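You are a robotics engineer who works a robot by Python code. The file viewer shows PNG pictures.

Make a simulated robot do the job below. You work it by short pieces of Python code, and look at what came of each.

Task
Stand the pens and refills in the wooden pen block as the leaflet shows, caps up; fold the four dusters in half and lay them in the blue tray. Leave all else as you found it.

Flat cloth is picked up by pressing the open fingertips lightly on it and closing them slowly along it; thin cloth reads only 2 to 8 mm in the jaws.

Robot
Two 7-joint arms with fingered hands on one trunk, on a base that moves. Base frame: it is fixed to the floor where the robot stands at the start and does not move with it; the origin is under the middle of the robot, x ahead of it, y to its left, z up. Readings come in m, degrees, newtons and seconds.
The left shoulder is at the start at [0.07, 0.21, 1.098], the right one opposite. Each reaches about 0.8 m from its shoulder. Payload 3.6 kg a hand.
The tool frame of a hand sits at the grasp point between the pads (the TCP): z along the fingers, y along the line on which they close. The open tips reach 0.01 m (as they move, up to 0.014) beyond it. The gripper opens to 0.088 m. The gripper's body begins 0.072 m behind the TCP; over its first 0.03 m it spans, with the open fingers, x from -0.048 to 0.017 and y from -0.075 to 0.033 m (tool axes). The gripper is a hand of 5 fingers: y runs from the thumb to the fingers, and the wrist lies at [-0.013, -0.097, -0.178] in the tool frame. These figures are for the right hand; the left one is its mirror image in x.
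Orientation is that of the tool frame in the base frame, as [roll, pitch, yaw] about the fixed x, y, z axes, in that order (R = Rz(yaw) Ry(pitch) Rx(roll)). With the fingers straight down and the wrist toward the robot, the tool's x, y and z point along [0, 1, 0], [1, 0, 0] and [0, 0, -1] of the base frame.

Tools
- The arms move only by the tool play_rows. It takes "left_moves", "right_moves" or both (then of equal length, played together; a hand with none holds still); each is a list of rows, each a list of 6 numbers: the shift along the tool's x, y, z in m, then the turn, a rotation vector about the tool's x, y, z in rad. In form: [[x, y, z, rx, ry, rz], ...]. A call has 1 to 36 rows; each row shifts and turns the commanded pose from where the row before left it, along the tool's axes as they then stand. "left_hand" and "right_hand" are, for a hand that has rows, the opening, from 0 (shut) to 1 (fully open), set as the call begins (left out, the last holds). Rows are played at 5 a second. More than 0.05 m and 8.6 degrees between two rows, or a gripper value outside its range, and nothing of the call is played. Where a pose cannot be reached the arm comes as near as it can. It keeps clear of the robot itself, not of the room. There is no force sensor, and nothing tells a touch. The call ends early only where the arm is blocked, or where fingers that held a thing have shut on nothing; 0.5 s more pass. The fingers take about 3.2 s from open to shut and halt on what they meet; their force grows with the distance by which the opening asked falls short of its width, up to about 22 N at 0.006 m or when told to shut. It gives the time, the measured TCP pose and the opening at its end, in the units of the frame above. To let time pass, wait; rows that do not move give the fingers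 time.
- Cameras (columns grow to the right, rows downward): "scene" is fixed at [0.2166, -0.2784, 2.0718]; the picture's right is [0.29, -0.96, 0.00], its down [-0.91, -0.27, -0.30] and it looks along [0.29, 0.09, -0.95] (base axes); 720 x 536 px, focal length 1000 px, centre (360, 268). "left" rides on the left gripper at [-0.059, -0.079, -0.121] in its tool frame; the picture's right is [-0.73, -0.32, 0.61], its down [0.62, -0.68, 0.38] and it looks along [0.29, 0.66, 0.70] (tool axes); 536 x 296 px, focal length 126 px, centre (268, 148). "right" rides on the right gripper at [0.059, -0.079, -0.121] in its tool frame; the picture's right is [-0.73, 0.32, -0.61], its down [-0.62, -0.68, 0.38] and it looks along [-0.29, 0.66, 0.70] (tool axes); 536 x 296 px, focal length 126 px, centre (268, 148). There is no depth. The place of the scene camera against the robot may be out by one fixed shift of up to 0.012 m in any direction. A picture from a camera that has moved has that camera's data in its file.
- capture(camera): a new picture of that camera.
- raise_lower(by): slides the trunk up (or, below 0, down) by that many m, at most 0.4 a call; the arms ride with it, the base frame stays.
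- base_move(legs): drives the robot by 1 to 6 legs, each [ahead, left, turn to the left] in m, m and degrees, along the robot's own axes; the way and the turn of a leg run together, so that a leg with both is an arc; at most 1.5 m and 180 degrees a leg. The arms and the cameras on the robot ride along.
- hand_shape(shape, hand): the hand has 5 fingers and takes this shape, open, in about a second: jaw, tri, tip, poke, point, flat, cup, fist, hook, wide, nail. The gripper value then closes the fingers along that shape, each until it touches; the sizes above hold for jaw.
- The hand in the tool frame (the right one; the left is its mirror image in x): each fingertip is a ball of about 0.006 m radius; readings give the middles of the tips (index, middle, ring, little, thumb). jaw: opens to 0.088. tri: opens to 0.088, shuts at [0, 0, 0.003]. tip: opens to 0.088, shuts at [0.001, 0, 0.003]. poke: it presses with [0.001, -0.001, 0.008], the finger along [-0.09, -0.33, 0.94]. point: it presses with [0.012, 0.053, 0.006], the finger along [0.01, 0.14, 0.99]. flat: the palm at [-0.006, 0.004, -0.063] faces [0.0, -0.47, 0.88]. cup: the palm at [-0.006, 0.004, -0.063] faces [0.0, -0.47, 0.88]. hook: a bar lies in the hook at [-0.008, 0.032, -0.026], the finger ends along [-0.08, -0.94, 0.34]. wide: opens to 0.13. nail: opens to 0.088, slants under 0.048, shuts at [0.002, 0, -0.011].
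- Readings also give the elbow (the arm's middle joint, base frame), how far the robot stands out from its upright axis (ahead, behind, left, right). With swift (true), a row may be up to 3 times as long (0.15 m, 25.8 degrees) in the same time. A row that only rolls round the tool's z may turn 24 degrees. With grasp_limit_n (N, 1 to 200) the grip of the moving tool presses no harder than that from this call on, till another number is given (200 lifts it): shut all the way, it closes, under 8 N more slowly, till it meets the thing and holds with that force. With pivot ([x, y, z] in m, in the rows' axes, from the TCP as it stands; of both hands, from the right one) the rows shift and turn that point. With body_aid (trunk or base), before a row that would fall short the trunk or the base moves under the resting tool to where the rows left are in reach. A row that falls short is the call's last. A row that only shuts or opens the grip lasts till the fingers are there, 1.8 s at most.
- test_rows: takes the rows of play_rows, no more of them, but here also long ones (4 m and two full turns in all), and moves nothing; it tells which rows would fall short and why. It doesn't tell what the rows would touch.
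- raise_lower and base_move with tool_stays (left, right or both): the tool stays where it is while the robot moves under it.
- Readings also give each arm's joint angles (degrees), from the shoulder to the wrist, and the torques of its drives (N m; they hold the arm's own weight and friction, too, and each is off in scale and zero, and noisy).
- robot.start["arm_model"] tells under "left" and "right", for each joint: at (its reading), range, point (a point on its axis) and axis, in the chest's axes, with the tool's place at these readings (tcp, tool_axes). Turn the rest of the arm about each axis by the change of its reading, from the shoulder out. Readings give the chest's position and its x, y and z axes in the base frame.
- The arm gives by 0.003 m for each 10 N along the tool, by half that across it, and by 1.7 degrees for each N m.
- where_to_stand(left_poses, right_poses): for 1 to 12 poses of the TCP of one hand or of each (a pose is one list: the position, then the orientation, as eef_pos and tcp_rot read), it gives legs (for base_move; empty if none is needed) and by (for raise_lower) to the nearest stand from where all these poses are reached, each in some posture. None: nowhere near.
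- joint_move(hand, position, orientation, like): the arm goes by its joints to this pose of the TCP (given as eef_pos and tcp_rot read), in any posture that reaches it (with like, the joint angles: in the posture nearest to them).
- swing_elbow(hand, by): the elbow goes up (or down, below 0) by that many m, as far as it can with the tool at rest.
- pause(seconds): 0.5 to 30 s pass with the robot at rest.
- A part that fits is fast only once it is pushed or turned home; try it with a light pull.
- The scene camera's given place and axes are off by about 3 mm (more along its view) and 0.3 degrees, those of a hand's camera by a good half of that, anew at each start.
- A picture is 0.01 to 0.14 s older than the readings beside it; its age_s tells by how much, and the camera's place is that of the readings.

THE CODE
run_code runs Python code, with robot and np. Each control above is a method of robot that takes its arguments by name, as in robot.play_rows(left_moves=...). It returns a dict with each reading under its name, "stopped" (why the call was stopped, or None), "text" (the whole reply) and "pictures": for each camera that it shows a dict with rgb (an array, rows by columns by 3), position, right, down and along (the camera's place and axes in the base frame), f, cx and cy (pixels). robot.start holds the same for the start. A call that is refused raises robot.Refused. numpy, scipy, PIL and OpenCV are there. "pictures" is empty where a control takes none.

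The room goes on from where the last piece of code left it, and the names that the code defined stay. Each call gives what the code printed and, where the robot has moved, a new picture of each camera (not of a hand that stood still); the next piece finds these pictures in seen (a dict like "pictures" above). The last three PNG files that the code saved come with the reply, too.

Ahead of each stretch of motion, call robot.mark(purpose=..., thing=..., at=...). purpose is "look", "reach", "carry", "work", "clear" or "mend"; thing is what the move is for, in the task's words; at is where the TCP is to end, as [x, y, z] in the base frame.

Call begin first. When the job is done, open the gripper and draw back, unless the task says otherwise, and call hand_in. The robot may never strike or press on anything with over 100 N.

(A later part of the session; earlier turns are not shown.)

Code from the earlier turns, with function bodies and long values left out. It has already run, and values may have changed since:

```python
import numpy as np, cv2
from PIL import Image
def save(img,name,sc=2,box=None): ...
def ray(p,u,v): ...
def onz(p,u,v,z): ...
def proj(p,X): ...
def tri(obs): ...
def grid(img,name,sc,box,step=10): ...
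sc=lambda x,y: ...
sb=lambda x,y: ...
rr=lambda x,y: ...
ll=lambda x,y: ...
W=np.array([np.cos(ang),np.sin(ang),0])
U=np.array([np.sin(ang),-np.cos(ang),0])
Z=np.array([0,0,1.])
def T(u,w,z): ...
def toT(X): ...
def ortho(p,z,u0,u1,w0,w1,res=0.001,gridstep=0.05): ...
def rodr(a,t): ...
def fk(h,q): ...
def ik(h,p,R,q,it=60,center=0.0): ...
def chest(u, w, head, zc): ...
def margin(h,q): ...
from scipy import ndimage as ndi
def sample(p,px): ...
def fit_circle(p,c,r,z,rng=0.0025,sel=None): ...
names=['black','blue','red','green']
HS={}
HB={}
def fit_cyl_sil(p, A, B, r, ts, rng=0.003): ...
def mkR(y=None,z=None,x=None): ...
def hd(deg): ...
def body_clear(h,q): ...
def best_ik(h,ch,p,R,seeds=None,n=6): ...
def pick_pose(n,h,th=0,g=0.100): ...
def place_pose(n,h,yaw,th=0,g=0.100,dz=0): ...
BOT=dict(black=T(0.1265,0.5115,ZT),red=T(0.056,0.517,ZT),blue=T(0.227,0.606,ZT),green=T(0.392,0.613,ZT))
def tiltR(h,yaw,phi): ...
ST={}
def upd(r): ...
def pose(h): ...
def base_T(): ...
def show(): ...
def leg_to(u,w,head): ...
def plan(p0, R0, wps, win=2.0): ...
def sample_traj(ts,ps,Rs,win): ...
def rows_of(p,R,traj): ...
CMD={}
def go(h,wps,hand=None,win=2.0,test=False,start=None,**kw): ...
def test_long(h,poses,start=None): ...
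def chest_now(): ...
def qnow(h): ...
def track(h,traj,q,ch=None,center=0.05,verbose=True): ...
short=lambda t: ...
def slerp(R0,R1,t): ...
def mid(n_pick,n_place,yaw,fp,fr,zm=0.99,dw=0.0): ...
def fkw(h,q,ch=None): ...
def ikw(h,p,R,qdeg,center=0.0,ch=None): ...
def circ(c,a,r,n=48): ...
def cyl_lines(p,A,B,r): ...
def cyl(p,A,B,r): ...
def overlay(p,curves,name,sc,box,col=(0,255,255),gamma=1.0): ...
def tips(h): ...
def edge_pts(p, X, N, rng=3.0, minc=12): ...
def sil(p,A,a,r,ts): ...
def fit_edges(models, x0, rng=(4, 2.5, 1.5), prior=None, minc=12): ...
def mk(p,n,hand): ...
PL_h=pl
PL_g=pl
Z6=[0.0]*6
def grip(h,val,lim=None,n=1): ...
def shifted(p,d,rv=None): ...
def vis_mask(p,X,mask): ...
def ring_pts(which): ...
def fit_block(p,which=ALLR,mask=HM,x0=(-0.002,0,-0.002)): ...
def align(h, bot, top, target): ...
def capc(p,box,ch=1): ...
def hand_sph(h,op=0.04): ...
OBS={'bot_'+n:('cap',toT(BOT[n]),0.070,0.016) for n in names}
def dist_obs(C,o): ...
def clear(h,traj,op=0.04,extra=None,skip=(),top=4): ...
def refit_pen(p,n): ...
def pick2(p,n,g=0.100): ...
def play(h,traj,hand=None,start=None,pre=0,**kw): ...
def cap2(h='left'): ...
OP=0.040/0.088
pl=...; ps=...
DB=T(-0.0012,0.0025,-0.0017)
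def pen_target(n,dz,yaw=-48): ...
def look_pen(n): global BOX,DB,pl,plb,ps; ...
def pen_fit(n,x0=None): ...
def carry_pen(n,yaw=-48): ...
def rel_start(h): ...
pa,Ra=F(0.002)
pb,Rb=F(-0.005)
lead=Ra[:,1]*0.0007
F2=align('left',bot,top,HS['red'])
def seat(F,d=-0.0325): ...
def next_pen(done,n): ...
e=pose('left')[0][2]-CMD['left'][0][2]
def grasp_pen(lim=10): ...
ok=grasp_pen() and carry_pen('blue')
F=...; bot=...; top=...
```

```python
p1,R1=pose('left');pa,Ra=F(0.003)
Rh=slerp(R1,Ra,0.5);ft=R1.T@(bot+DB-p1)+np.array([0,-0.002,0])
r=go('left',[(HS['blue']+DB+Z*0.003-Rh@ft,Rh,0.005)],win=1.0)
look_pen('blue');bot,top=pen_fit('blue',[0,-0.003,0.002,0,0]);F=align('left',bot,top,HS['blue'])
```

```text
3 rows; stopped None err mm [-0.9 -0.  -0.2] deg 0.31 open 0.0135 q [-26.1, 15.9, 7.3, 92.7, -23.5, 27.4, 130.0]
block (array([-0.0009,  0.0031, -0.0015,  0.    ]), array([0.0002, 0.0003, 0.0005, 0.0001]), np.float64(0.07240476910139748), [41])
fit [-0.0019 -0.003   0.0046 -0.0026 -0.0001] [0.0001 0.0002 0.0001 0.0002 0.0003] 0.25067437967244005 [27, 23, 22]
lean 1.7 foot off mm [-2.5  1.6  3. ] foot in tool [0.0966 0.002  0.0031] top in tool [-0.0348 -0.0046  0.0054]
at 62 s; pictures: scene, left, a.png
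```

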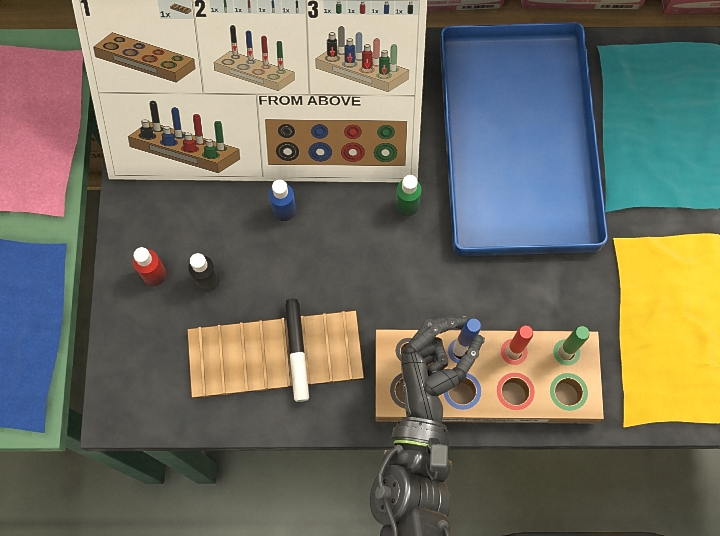

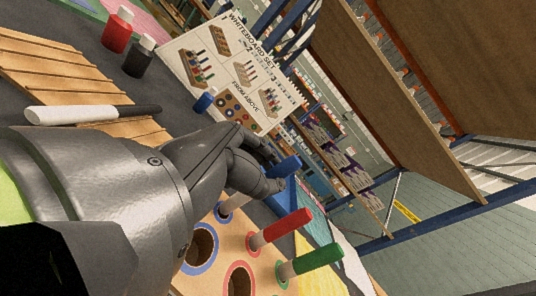

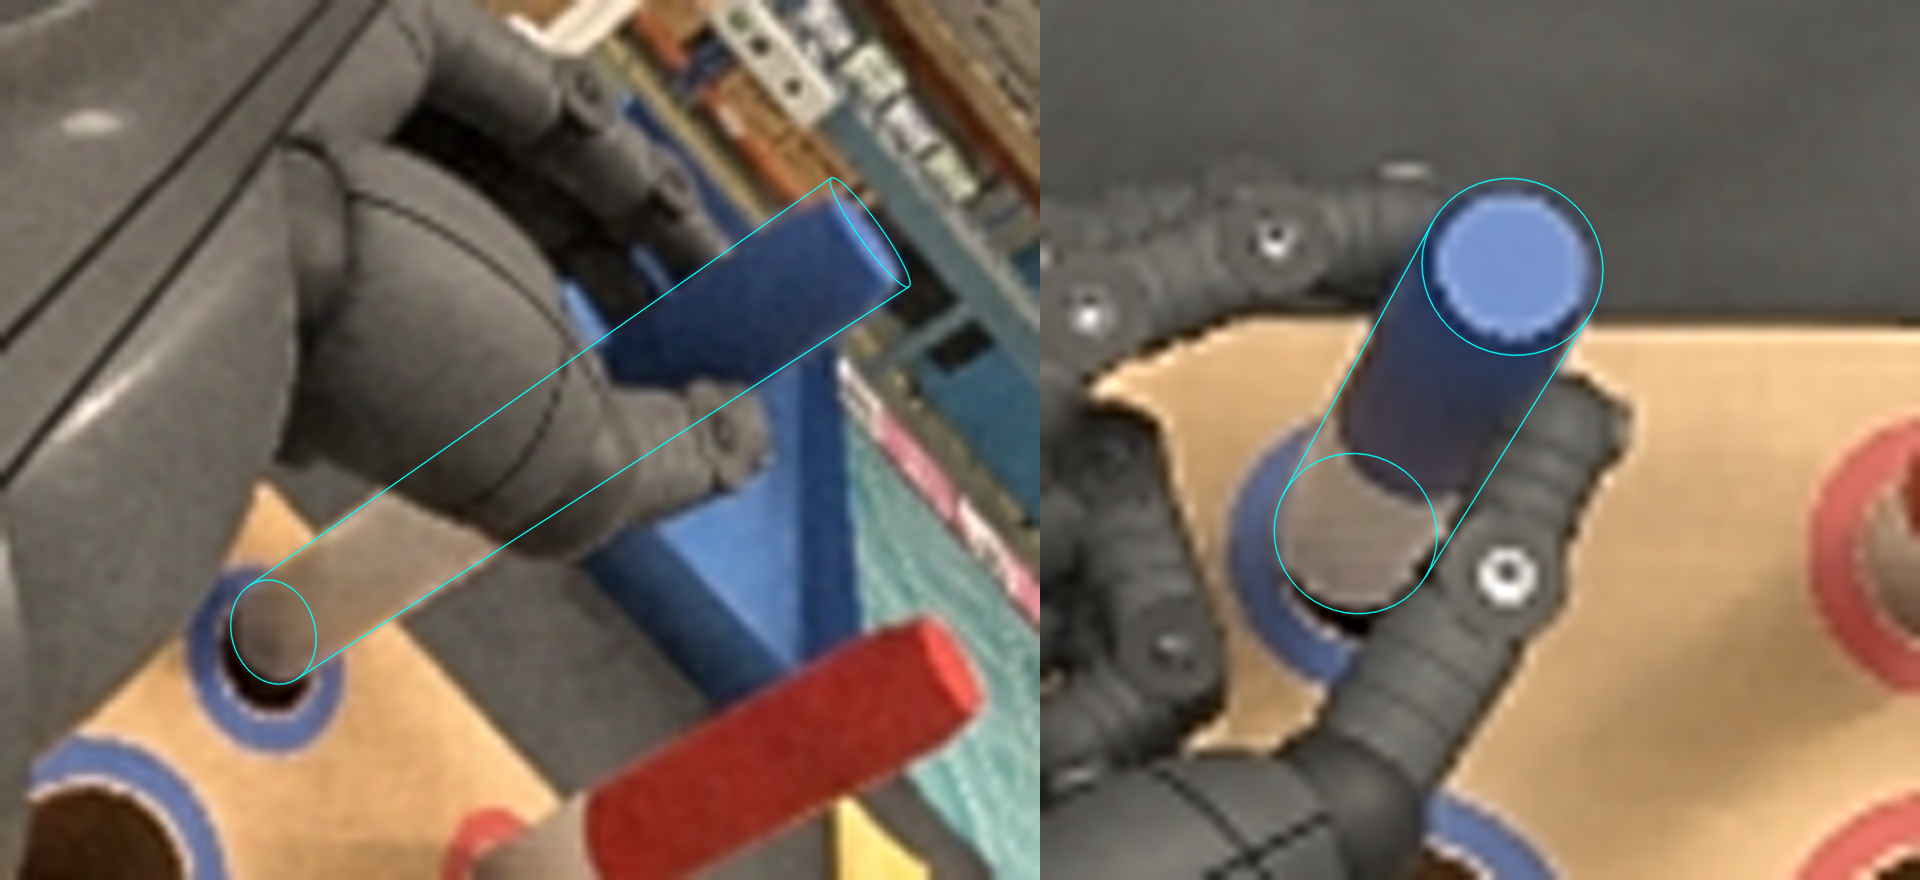

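```python
r=play('left',[F(0.003),F(0.001),F(-0.005)]);print(ST['left_joint torques'])
look_pen('blue');bot,top=pen_fit('blue',[-0.002,-0.003,0.0046,-0.0026,0]);F2=align('left',bot,top,HS['blue'])
```

```text
3 rows; stopped None err mm [-0.1  0.5 -0.3] deg 0.39 open 0.0135 q [-25.5, 16.0, 6.7, 90.9, -22.6, 27.8, 130.8]
[1.99, 4.26, 2.56, 5.46, 0.16, 0.65, -0.11]
block (array([-0.0011,  0.0031, -0.0014,  0.0001]), array([0.0002, 0.0003, 0.0005, 0.0001]), np.float64(0.08345455763271127), [40])
fit [-0.0026 -0.0033  0.0055 -0.0024 -0.0001] [0.0002 0.0002 0.0002 0.0002 0.0003] 0.2169637985463788 [25, 23, 20]
lean 0.4 foot off mm [-0.2 -0.3 -5.3] foot in tool [0.0965 0.0023 0.0023] top in tool [-0.0347 -0.0049  0.0056]
at 63 s; pictures: scene, left, a.png
```

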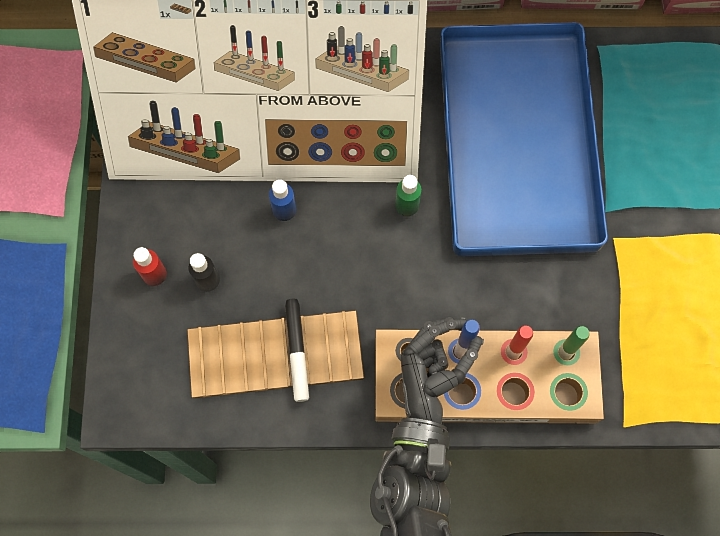

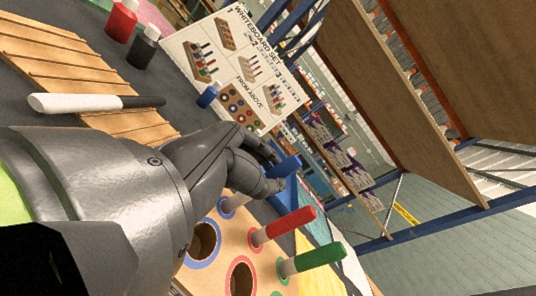

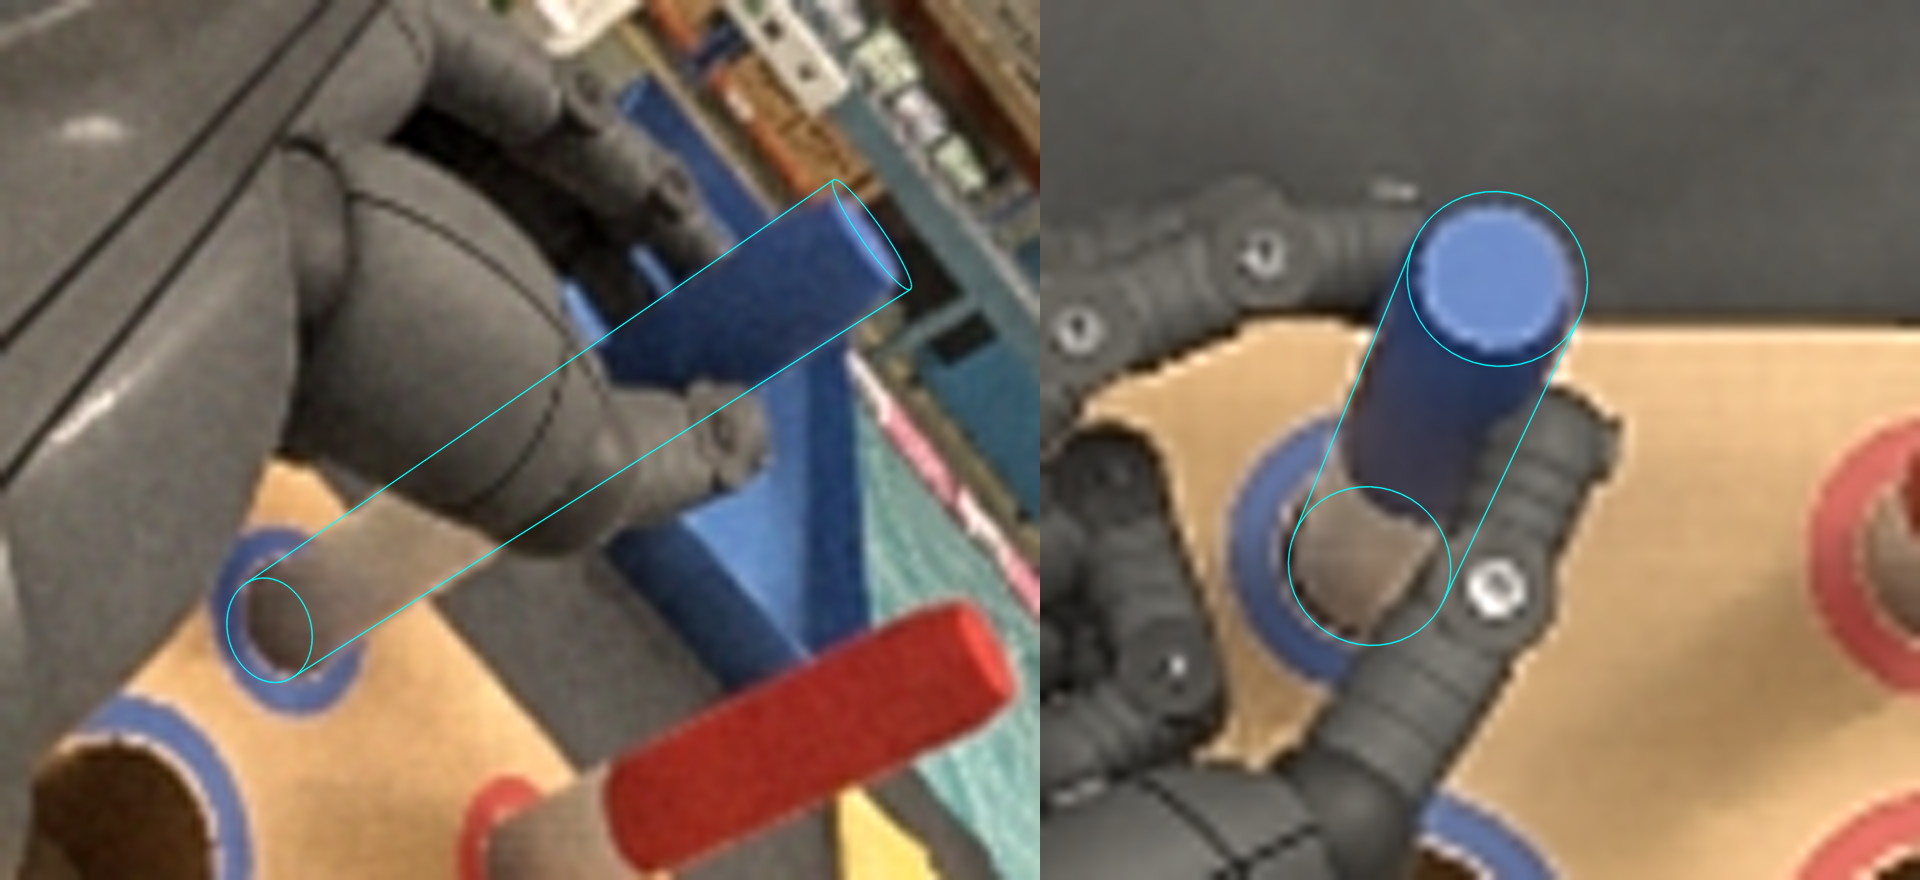

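```python
seat(F2)
e=pose('left')[0][2]-CMD['left'][0][2]
if 0.0002<e<0.005: print(next_pen('blue','black'))
```

```text
5 rows; stopped None err mm [ 0.8 -0.6  1.5] deg 0.48 open 0.0134 q [-22.5, 14.1, 6.8, 83.0, -22.1, 33.3, 127.7]
[1.12, 3.18, 1.53, 3.68, -0.17, 0.1, -0.25] [0.4506 0.4052 0.9065]
black [0.2412 0.445  0.8202] [ 0.1146 -0.9934  0.    ]
every row is in reach [(0.005, 'pen_blue', 0, 2), (0.014, 'block', 0, 13), (0.04, 'pen_red', 0, 2), (0.074, 'bot_black', 17, 3)]
8 rows; stopped None err mm [ 0.2 -0.4  0.4] deg 0.38 open 0.0388 q [-27.6, 17.3, 8.9, 88.4, -20.4, 32.6, 130.1]
18 rows; stopped None err mm [ 0.3  0.6 -1.3] deg 0.5 open 0.0389 q [40.1, 48.6, -74.5, 63.3, 35.4, -74.5, 128.2]
True
at 72 s; pictures: scene, left, a.png
```

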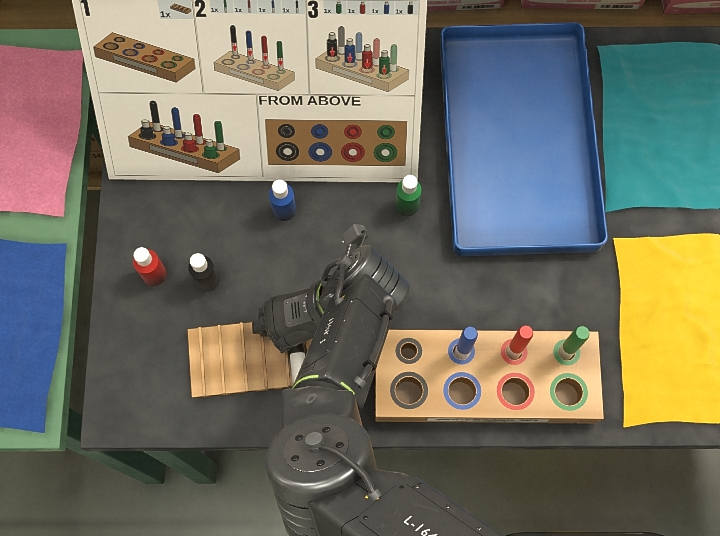

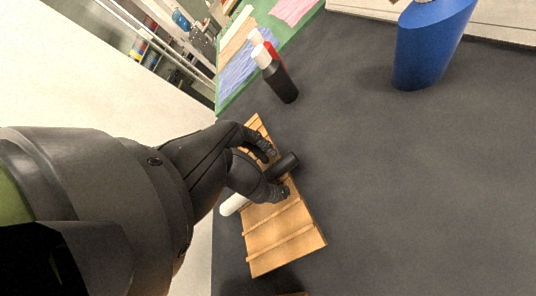

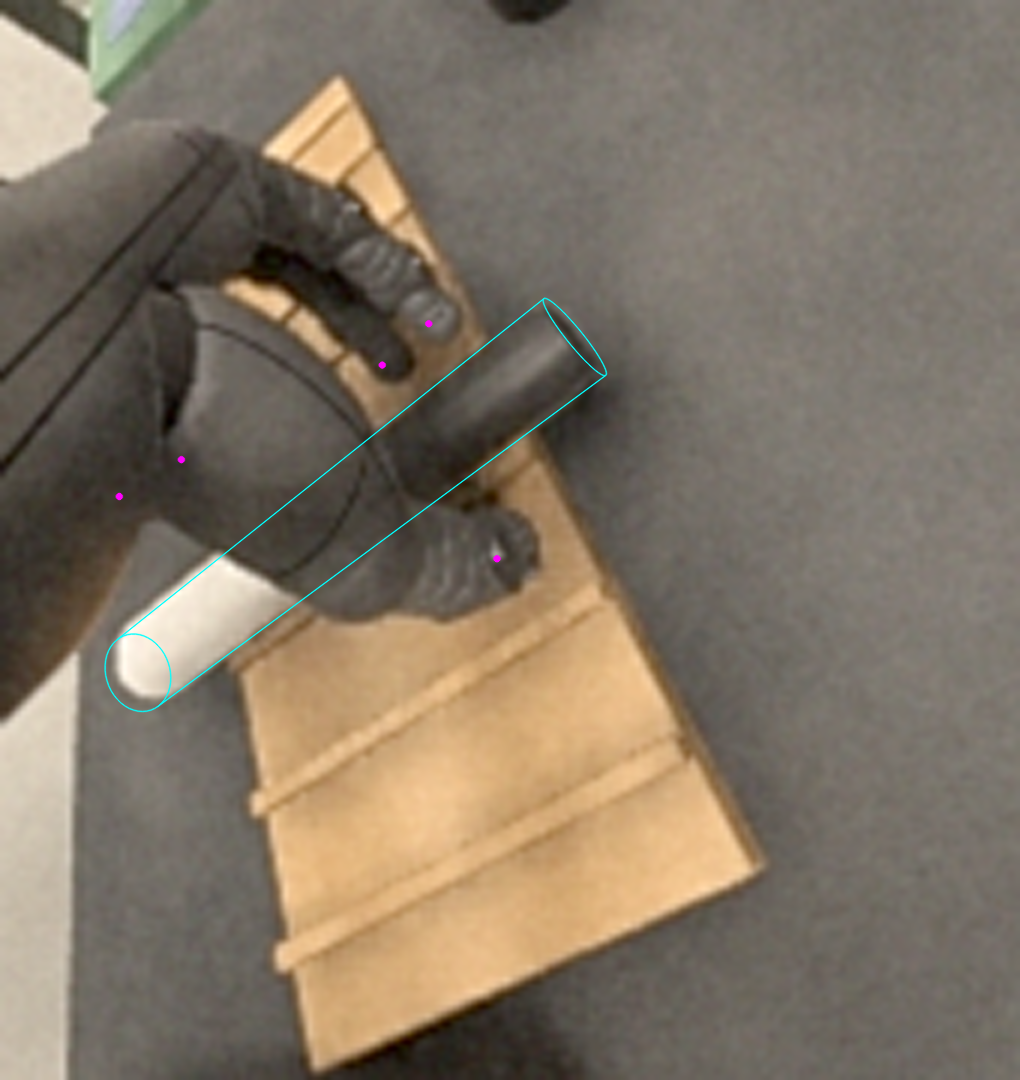

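```python
def grasp_pen(lim=10):
    dz=float(np.clip(pose('left')[0][2]-0.8202,-0.002,0.002))
    r=upd(robot.play_rows(left_moves=[[0,0,dz,0,0,0],Z6],left_hand=0.0,grasp_limit_n=lim))
    print('grip',r['stopped'],ST['time_s'],ST['left_opening'],ST['left_fingertips'],toT(pose('left')[0]))
    if ST['left_opening']>0.021: grip('left',0,lim)
    return 0.011<ST['left_opening']<0.021
FOOT=np.array([0.0965,0.004,0.006])
ok=grasp_pen() and carry_pen('black');print(ok,ST['left_fingertips'])
if ok:
    look_pen('black');bot,top=pen_fit('black');F=align('left',bot,top,HS['black'])
```

```text
grip None 72.9 0.0183 [[-0.008, 0.0171, 0.003], [0.0069, 0.0176, 0.0041], [0.0209, -0.0049, -0.0469], [0.0308, -0.0066, -0.0516], [-0.0008, -0.0139, 0.003]] [0.2415 0.4457 0.8205]
every row is in reach [(0.009, 'block', 16, 22), (0.042, 'pen_blue', 16, 2), (0.083, 'bot_black', 0, 3), (0.105, 'pen_red', 16, 2)]
19 rows; stopped None err mm [ 0.8 -1.1 -0.6] deg 0.11 open 0.0161 q [-25.7, 18.6, 15.2, 88.5, -29.7, 34.1, 139.2]
True [[-0.0083, 0.0152, 0.003], [0.0062, 0.0165, 0.0026], [0.021, -0.0038, -0.055], [0.0305, -0.0046, -0.0583], [-0.0007, -0.0112, 0.0016]]
block (array([-0.0009,  0.0032, -0.001 , -0.    ]), array([0.0002, 0.0004, 0.0006, 0.0001]), np.float64(0.07810581958733515), [38])
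fit [-0.0025  0.0011  0.002  -0.0027 -0.0001] [0.0001 0.0002 0.0002 0.0002 0.0003] 0.25733701049252045 [27, 23, 19]
lean 1.9 foot off mm [-2.  -0.3  7.9] foot in tool [0.0966 0.0065 0.0049] top in tool [-0.0348  0.0021  0.0045]
at 78 s; pictures: scene, left, a.png
```

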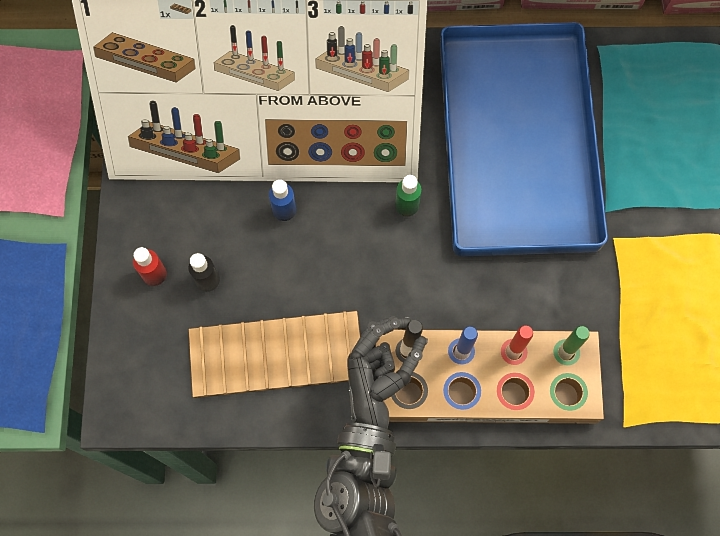

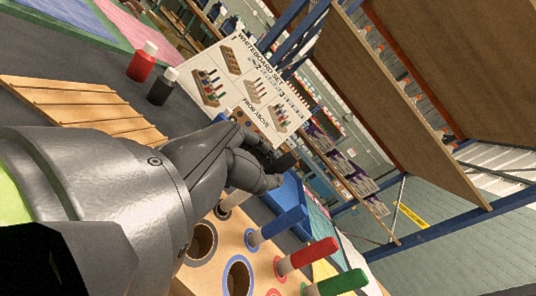

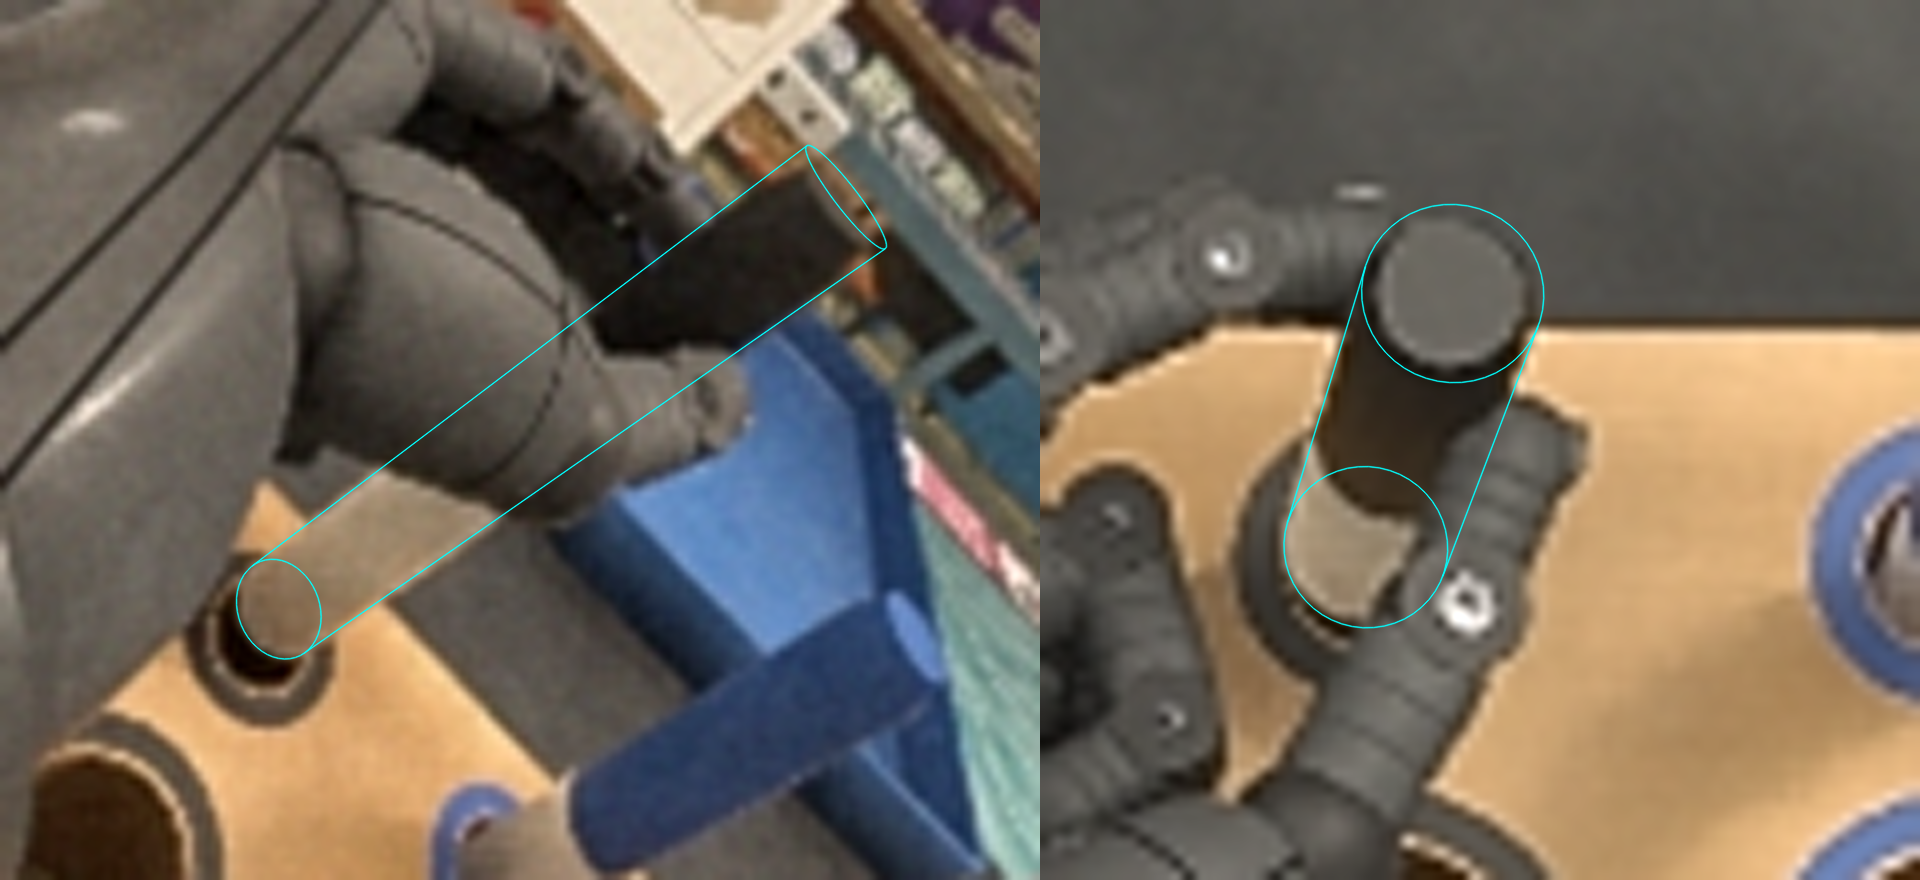

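```python
r=play('left',[F(0.005),F(0.002),F(-0.004)]);print(ST['left_joint torques'])
FOOT=np.array([0.0983,0.004,0.006])
look_pen('black');bot,top=pen_fit('black',[-0.0025,0.001,0.002,-0.0026,0]);F2=align('left',bot,top,HS['black'])
```

```text
3 rows; stopped None err mm [-0.3  0.2  0.3] deg 0.31 open 0.0161 q [-24.5, 18.8, 14.3, 85.8, -29.3, 34.5, 139.5]
[1.96, 4.87, 2.9, 5.21, 0.25, 0.6, -0.14]
block (array([-0.0012,  0.0029, -0.0008,  0.    ]), array([0.0002, 0.0003, 0.0005, 0.0001]), np.float64(0.06282496051844119), [39])
fit [-0.0025  0.0012  0.0019 -0.0028 -0.    ] [0.0001 0.0002 0.0002 0.0003 0.0003] 0.30687988212549056 [26, 24, 16]
lean 0.3 foot off mm [-0.2  1.  -5.7] foot in tool [0.0983 0.0066 0.005 ] top in tool [-0.0331  0.0022  0.0044]
at 79 s; pictures: scene, left, a.png
```

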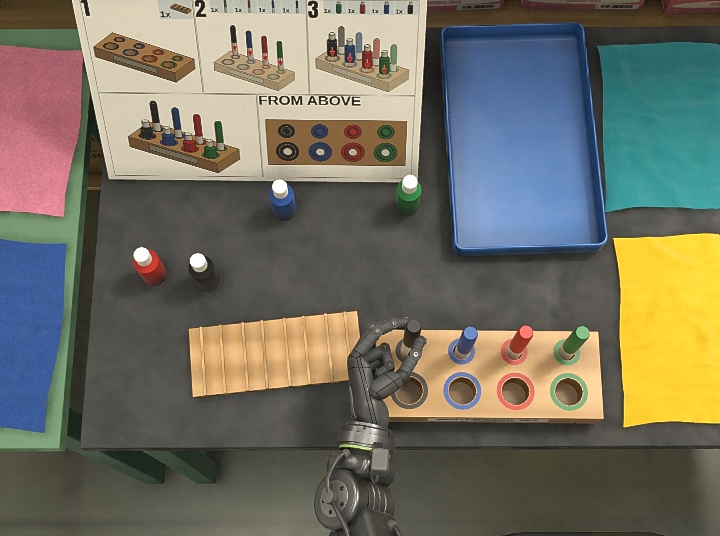

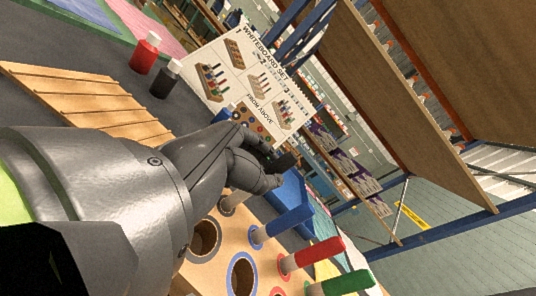

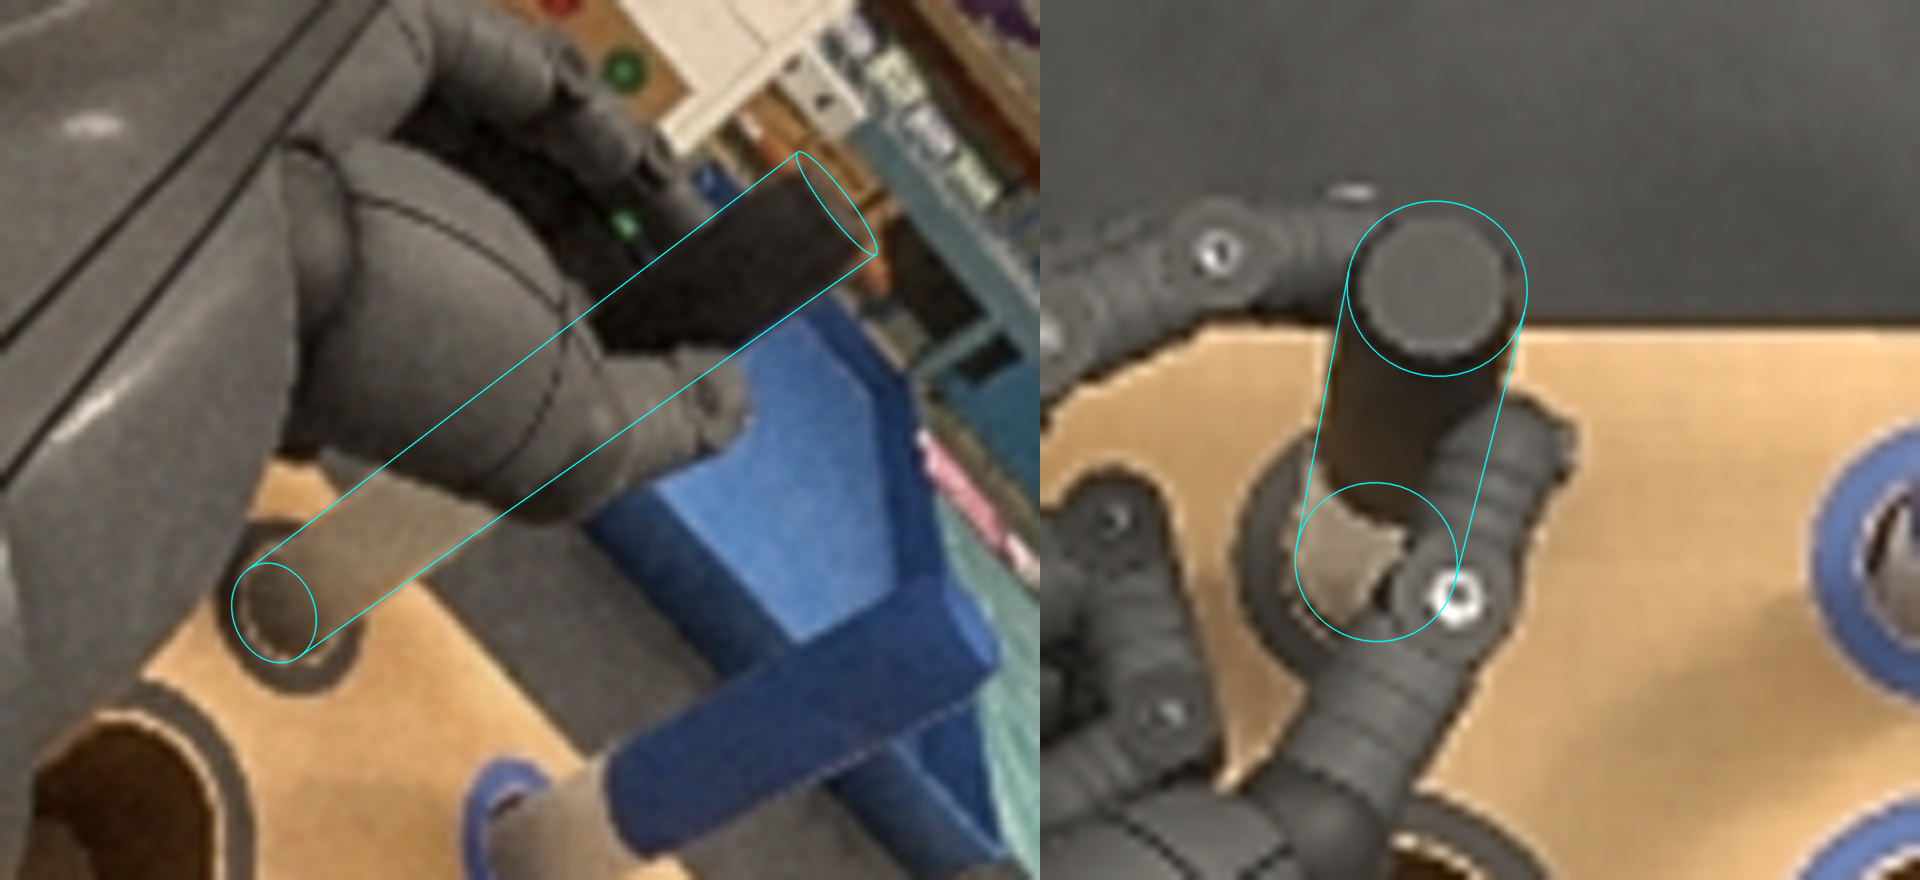

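```python
PL_b=pl
seat(F2)
OBS['pen_black']=('cap',toT(HS['black']+DB)-[0,0,0.03],0.122,0.0095)
ZT=0.801
SO=T(-0.002,0.001,-0.002)   # scene frame -> robot frame
Sr=shifted(ps,SO)
def cap_c(p,c):
    q=proj(p,c+Z*0.085);x0,y0=int(q[0])-12,int(q[1])-12;im=p['rgb'][y0:y0+24,x0:x0+24].astype(float)
    m=im.min(-1)>232;lab,k=ndi.label(m);m=lab==lab[12,12];yy,xx=np.nonzero(m);return xx.mean()+x0+.5,yy.mean()+y0+.5,m.sum()
def bot_draw(p,c,a=Z): return cyl(p,c,c+a*0.060,0.0151)+cyl(p,c+a*0.068,c+a*0.086,0.009)
for n in names:
    c=BOT[n].copy();c[2]=ZT
    def f(x):
        e=circ(c+T(x[0],x[1],0.086),Z,0.0088,24)[:-1];return e,(e-e.mean(0))/0.0088
    x,sd,md,k=fit_edges([(Sr,f,1)],[-0.002,0.001],rng=(3,2,1.5));BOT[n]=c+T(x[0],x[1],0);print(n,toT(BOT[n]),md,k)
ims=[]
for p_,box in((PL_g,(250,20,350,135)),(PL_b,(110,30,210,145))):
    ims.append(overlay(p_,sum([bot_draw(p_,BOT[n]) for n in('red','black')],[]),None,8,box,gamma=0.7))
Image.fromarray(np.hstack(ims)).save('a.png')
overlay(Sr,sum([bot_draw(Sr,BOT[n]) for n in names],[]),'b.png',5,(120,160,440,300),gamma=0.7)
overlay(PL_h,bot_draw(PL_h,BOT['blue']),'c.png',6,(400,40,536,190),gamma=0.7);None
```

```text
5 rows; stopped None err mm [-0.1  0.2  0.6] deg 0.15 open 0.015 q [-21.6, 17.7, 13.8, 78.8, -28.9, 38.3, 136.6]
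[1.87, 4.56, 2.57, 4.84, 0.21, 0.52, -0.16] [0.3879 0.4017 0.9083]
black [0.1245 0.5093 0.801 ] 0.48787377774874485 [22]
blue [0.2241 0.6083 0.801 ] 0.35628335160143154 [23]
red [0.0552 0.5177 0.801 ] 0.5641885018226227 [23]
green [0.3914 0.6149 0.801 ] 0.47654122697704104 [23]
at 80 s; pictures: scene, left, a.png, b.png, c.png
```

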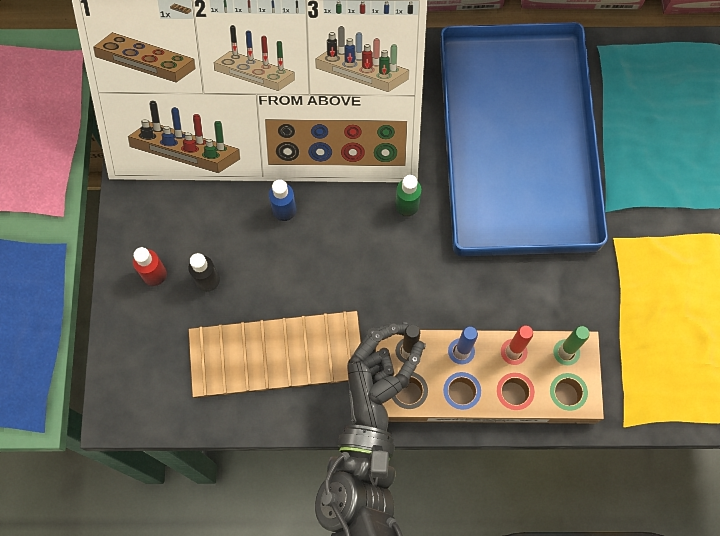

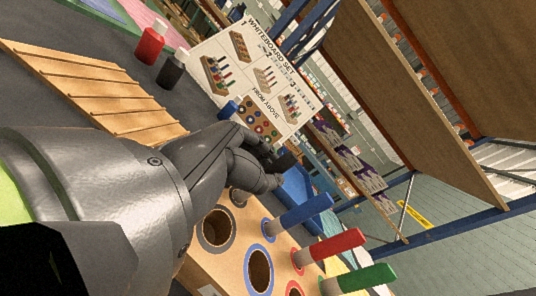

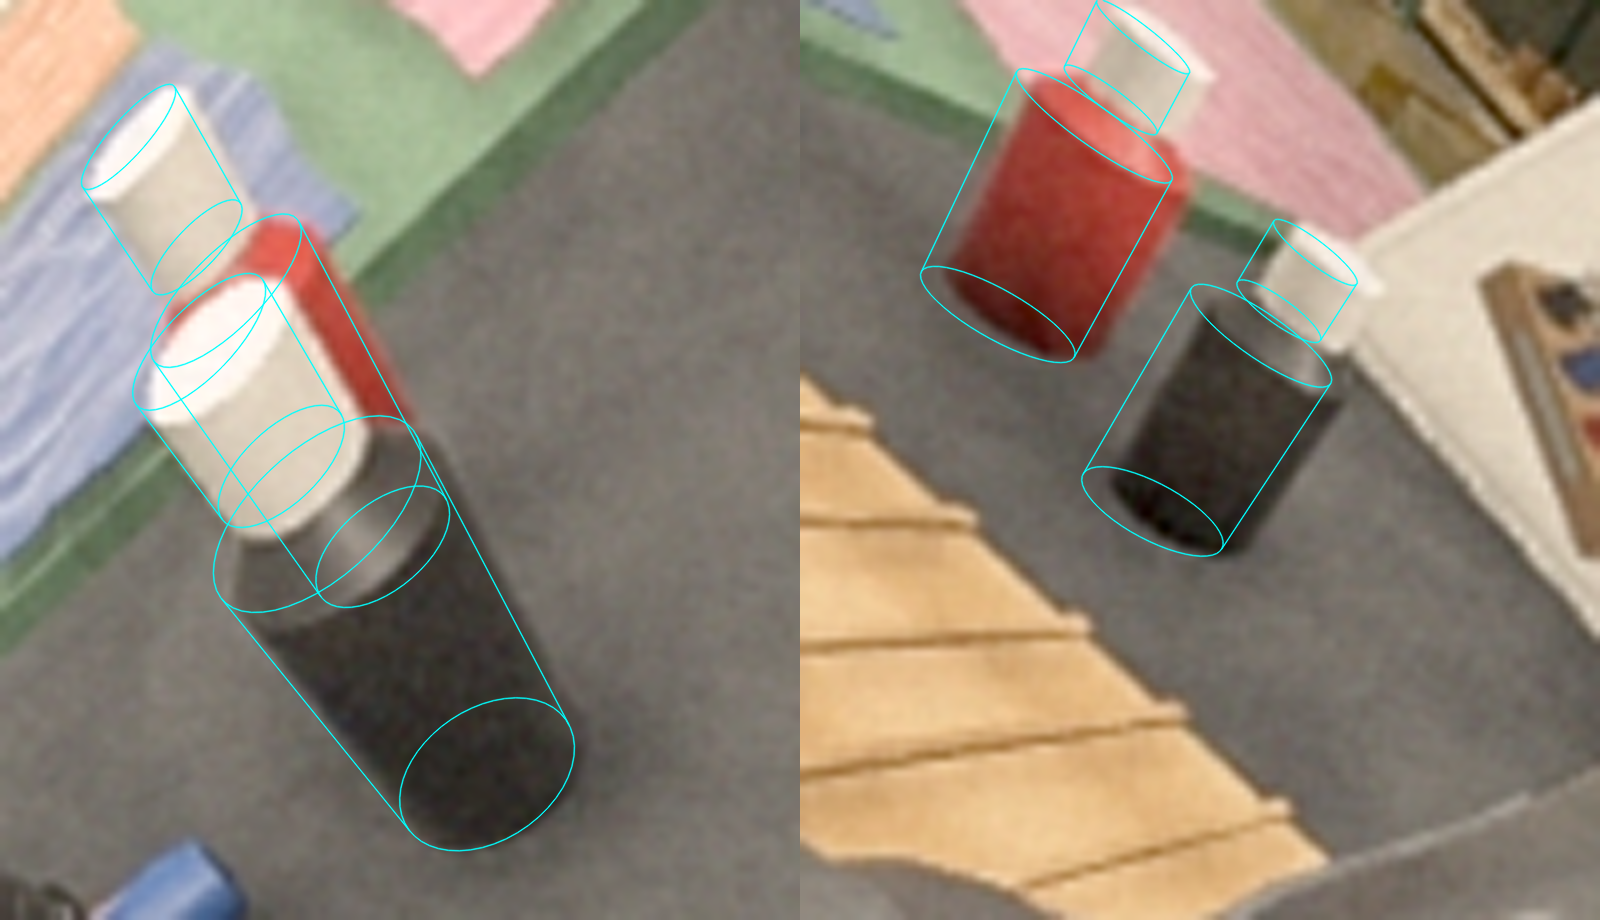

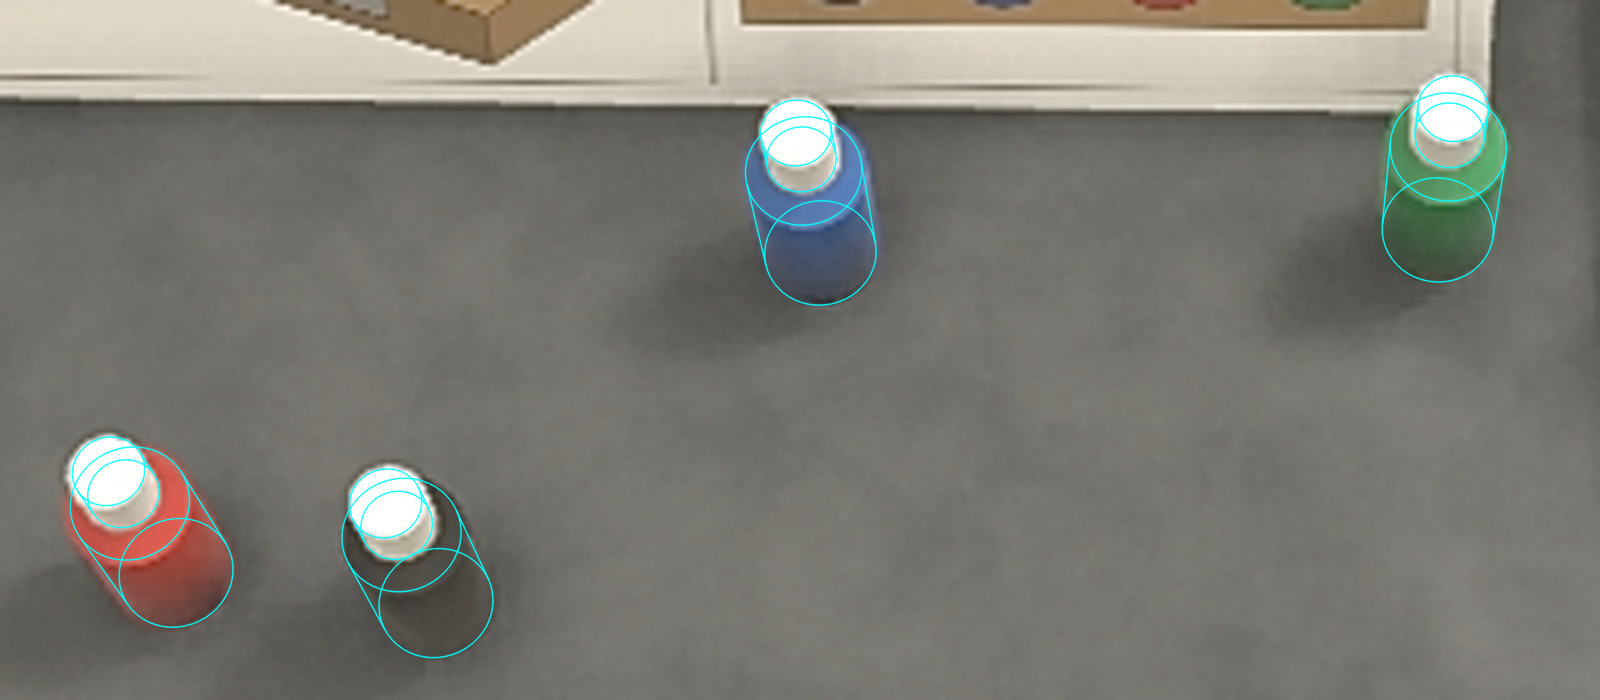

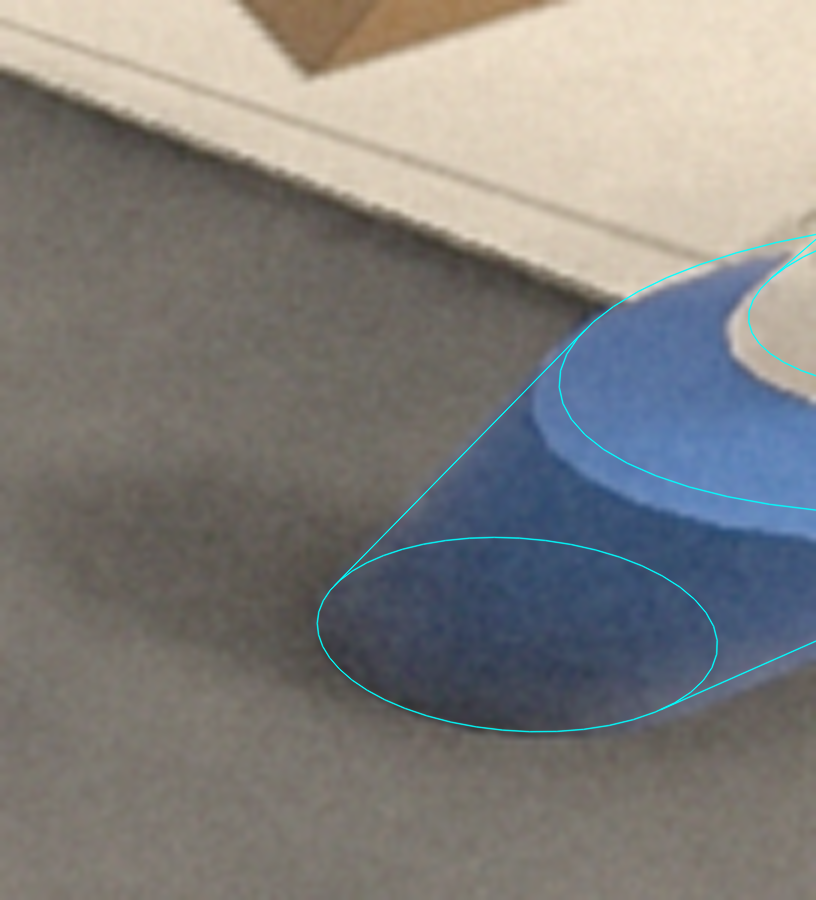

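```python
for n in names:
    BOT[n]=BOT[n]+T(0.001,0.002,0);OBS['bot_'+n]=('cap',toT(BOT[n]),0.070,0.016)
GH=0.049
def bpick(n,yaw,phi): return BOT[n]+Z*GH,tiltR('left',yaw,phi)
def bplace(n,yaw,phi,dz): return HB[n]+DB+Z*(GH+dz),tiltR('left',yaw,phi)
u0,w0,h0=base_T()
for zc in(1.337,1.29,1.25):
    ch=chest(u0,w0,h0,zc);print(zc)
    for phi in(42,50):
        print('  phi',phi,'pick',{n:[round(best_ik('left',ch,*bpick(n,y,phi),n=5)[0]) for y in(-45,-25,-5,15)] for n in names})
        print('         place',{n:[round(best_ik('left',ch,*bplace(n,y,phi,-0.03),n=6)[0]) for y in(-60,-45,-30)] for n in names})
for phi in(42,50):
  for y in(-60,-45,-30): print(phi,y,clear('left',[bplace('green',y,phi,-0.03)],0.048,top=3))
  for n in names: print(phi,n,[clear('left',[bpick(n,y,phi)],0.052,skip=('bot_'+n,),top=1) for y in(-45,-25,-5,15)])
```

```text
1.337
  phi 42 pick {'black': [-99, 29, 44, 36], 'blue': [-99, 22, 32, -99], 'red': [-99, -99, -99, -99], 'green': [49, 43, 31, 19]}
         place {'black': [35, 32, 29], 'blue': [40, 34, 33], 'red': [36, 2, 11], 'green': [35, 34, 16]}
  phi 50 pick {'black': [-99, 36, 30, 30], 'blue': [-99, 28, 32, -99], 'red': [-99, -99, -99, -99], 'green': [49, 44, 30, 18]}
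         place {'black': [36, 28, 34], 'blue': [35, 32, 31], 'red': [32, 31, 21], 'green': [18, 30, 17]}
1.29
  phi 42 pick {'black': [-99, 50, 50, 22], 'blue': [21, 47, 39, 18], 'red': [-99, -99, 34, 38], 'green': [59, 43, 28, 18]}
         place {'black': [28, 31, 23], 'blue': [30, 26, 24], 'red': [26, 23, 7], 'green': [24, 24, 16]}
  phi 50 pick {'black': [30, 53, -99, 26], 'blue': [31, 48, 29, 30], 'red': [-99, -99, 36, 37], 'green': [51, 34, 27, 16]}
         place {'black': [32, 27, 24], 'blue': [26, 15, 14], 'red': [22, 20, 15], 'green': [21, 9, 17]}
1.25
  phi 42 pick {'black': [38, 61, 43, 19], 'blue': [42, 40, 40, 26], 'red': [-99, 28, 49, 33], 'green': [45, 37, 20, 17]}
         place {'black': [29, 21, 16], 'blue': [22, 17, 15], 'red': [18, 15, 10], 'green': [16, 16, 14]}
  phi 50 pick {'black': [46, 53, 38, 30], 'blue': [46, 43, 32, 28], 'red': [-99, 34, 48, 42], 'green': [26, 14, 22, 14]}
         place {'black': [25, 19, 16], 'blue': [18, 14, 13], 'red': [14, 12, 12], 'green': [14, 6, 12]}
42 -60 [(0.004, 'block', 0, 1), (0.005, 'pen_green', 0, 0), (0.017, 'pen_red', 0, 4)]
42 -45 [(0.004, 'block', 0, 1), (0.012, 'pen_green', 0, 0), (0.021, 'pen_red', 0, 3)]
42 -30 [(0.004, 'block', 0, 1), (0.02, 'pen_green', 0, 0), (0.027, 'pen_red', 0, 3)]
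42 black [[(-0.0, 'bot_red', 0, 4)], [(-0.003, 'bot_red', 0, 4)], [(0.004, 'bot_red', 0, 3)], [(0.014, 'bot_red', 0, 0)]]
42 blue [[(0.024, 'leaflet', 0, 0)], [(0.031, 'leaflet', 0, 0)], [(0.034, 'pen_black', 0, 20)], [(0.034, 'table', 0, 1)]]
42 red [[(0.023, 'bot_black', 0, 2)], [(0.015, 'bot_black', 0, 2)], [(0.006, 'bot_black', 0, 5)], [(0.004, 'bot_black', 0, 5)]]
42 green [[(-0.009, 'pen_black', 0, 20)], [(-0.008, 'pen_black', 0, 20)], [(0.005, 'pen_blue', 0, 20)], [(0.017, 'trayL', 0, 2)]]
50 -60 [(0.004, 'block', 0, 1), (0.005, 'pen_green', 0, 0), (0.018, 'pen_red', 0, 4)]
50 -45 [(0.004, 'block', 0, 1), (0.011, 'pen_green', 0, 0), (0.022, 'pen_red', 0, 3)]
50 -30 [(0.004, 'block', 0, 1), (0.019, 'pen_green', 0, 0), (0.026, 'pen_red', 0, 3)]
50 black [[(0.001, 'bot_red', 0, 4)], [(-0.002, 'bot_red', 0, 4)], [(0.003, 'bot_red', 0, 3)], [(0.014, 'bot_red', 0, 0)]]
50 blue [[(0.023, 'leaflet', 0, 0)], [(0.03, 'leaflet', 0, 0)], [(0.034, 'table', 0, 1)], [(0.034, 'table', 0, 1)]]
50 red [[(0.023, 'bot_black', 0, 2)], [(0.015, 'bot_black', 0, 2)], [(0.006, 'bot_black', 0, 5)], [(0.005, 'bot_black', 0, 5)]]
50 green [[(0.006, 'pen_black', 0, 20)], [(0.012, 'pen_blue', 0, 20)], [(0.016, 'trayL', 0, 2)], [(0.017, 'trayL', 0, 2)]]
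at 80 s; pictures: none, as the robot has not moved
```

```python
OPB=0.052/0.088
p0,R0=CMD['left'];back=p0-R0[:,2]*0.03+Z*0.02;w1=[(back,R0,0.015)]
pg,Rg=bpick('green',-8,52)
hov=pg+Z*0.11-hd(-8)*0.01
w2=[(back+Z*0.085+U*-0.01,slerp(R0,Rg,0.3)),(hov+Z*0.02-W*0.06,Rg),(hov,Rg,0.03)]
t=short(go('left',w1+w2,test=True));c=clear('left',plan(p0,R0,w1+w2),0.04);print(t,c)
print(clear('left',[(hov-Z*0.055,Rg),(pg,Rg)],0.052))
if t.startswith('every') and c[0][0]>0.002:
    robot.mark(purpose='clear',thing='black pen',at=back.tolist())
    play('left',plan(p0,R0,w1,1.5),hand=OP,pre=4,start=CMD['left'])
    robot.mark(purpose='reach',thing='green refill',at=pg.tolist())
    go('left',w2,hand=OPB)
    upd(robot.raise_lower(by=-0.055));show()
    ps,pl=cap2();overlay(pl,bot_draw(pl,BOT['green'])+tips('left'),'a.png',7,(190,110,340,260),gamma=0.7)
```

```text
every row is in reach [(0.005, 'pen_black', 0, 1), (0.021, 'block', 0, 9), (0.038, 'pen_blue', 0, 2), (0.058, 'table', 0, 18)]
[(0.007, 'bot_green', 1, 2), (0.016, 'trayL', 1, 2), (0.028, 'pen_blue', 1, 20), (0.031, 'leaflet', 1, 0)]
8 rows; stopped None err mm [-0.2  0.3 -0.5] deg 0.35 open 0.0392 q [-26.1, 19.6, 17.1, 83.2, -29.4, 38.6, 140.6]
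12 rows; stopped None err mm [1.2 0.6 1.1] deg 0.25 open 0.0524 q [23.2, 26.6, -26.0, 84.7, -13.4, -72.9, 120.7]
t 87.2 stopped None base [ 0.72  -0.012  0.05 ] chest z 1.2824
  left [0.3915 0.6076 0.9062] [-180.0, 38.4, -171.3] open 0.0524 q [23.3, 27.0, -26.5, 84.6, -13.1, -72.8, 121.2] elbow [0.3822 0.1941 1.036 ]
  right [1.1468 0.3649 1.1275] [-179.9, -0.1, 106.9] open 0.0877 q [4.5, 142.8, -40.9, 129.4, -32.7, 3.5, 159.8] elbow [1.1307 0.0649 1.517 ]
at 87 s; pictures: scene, right, left, a.png
```

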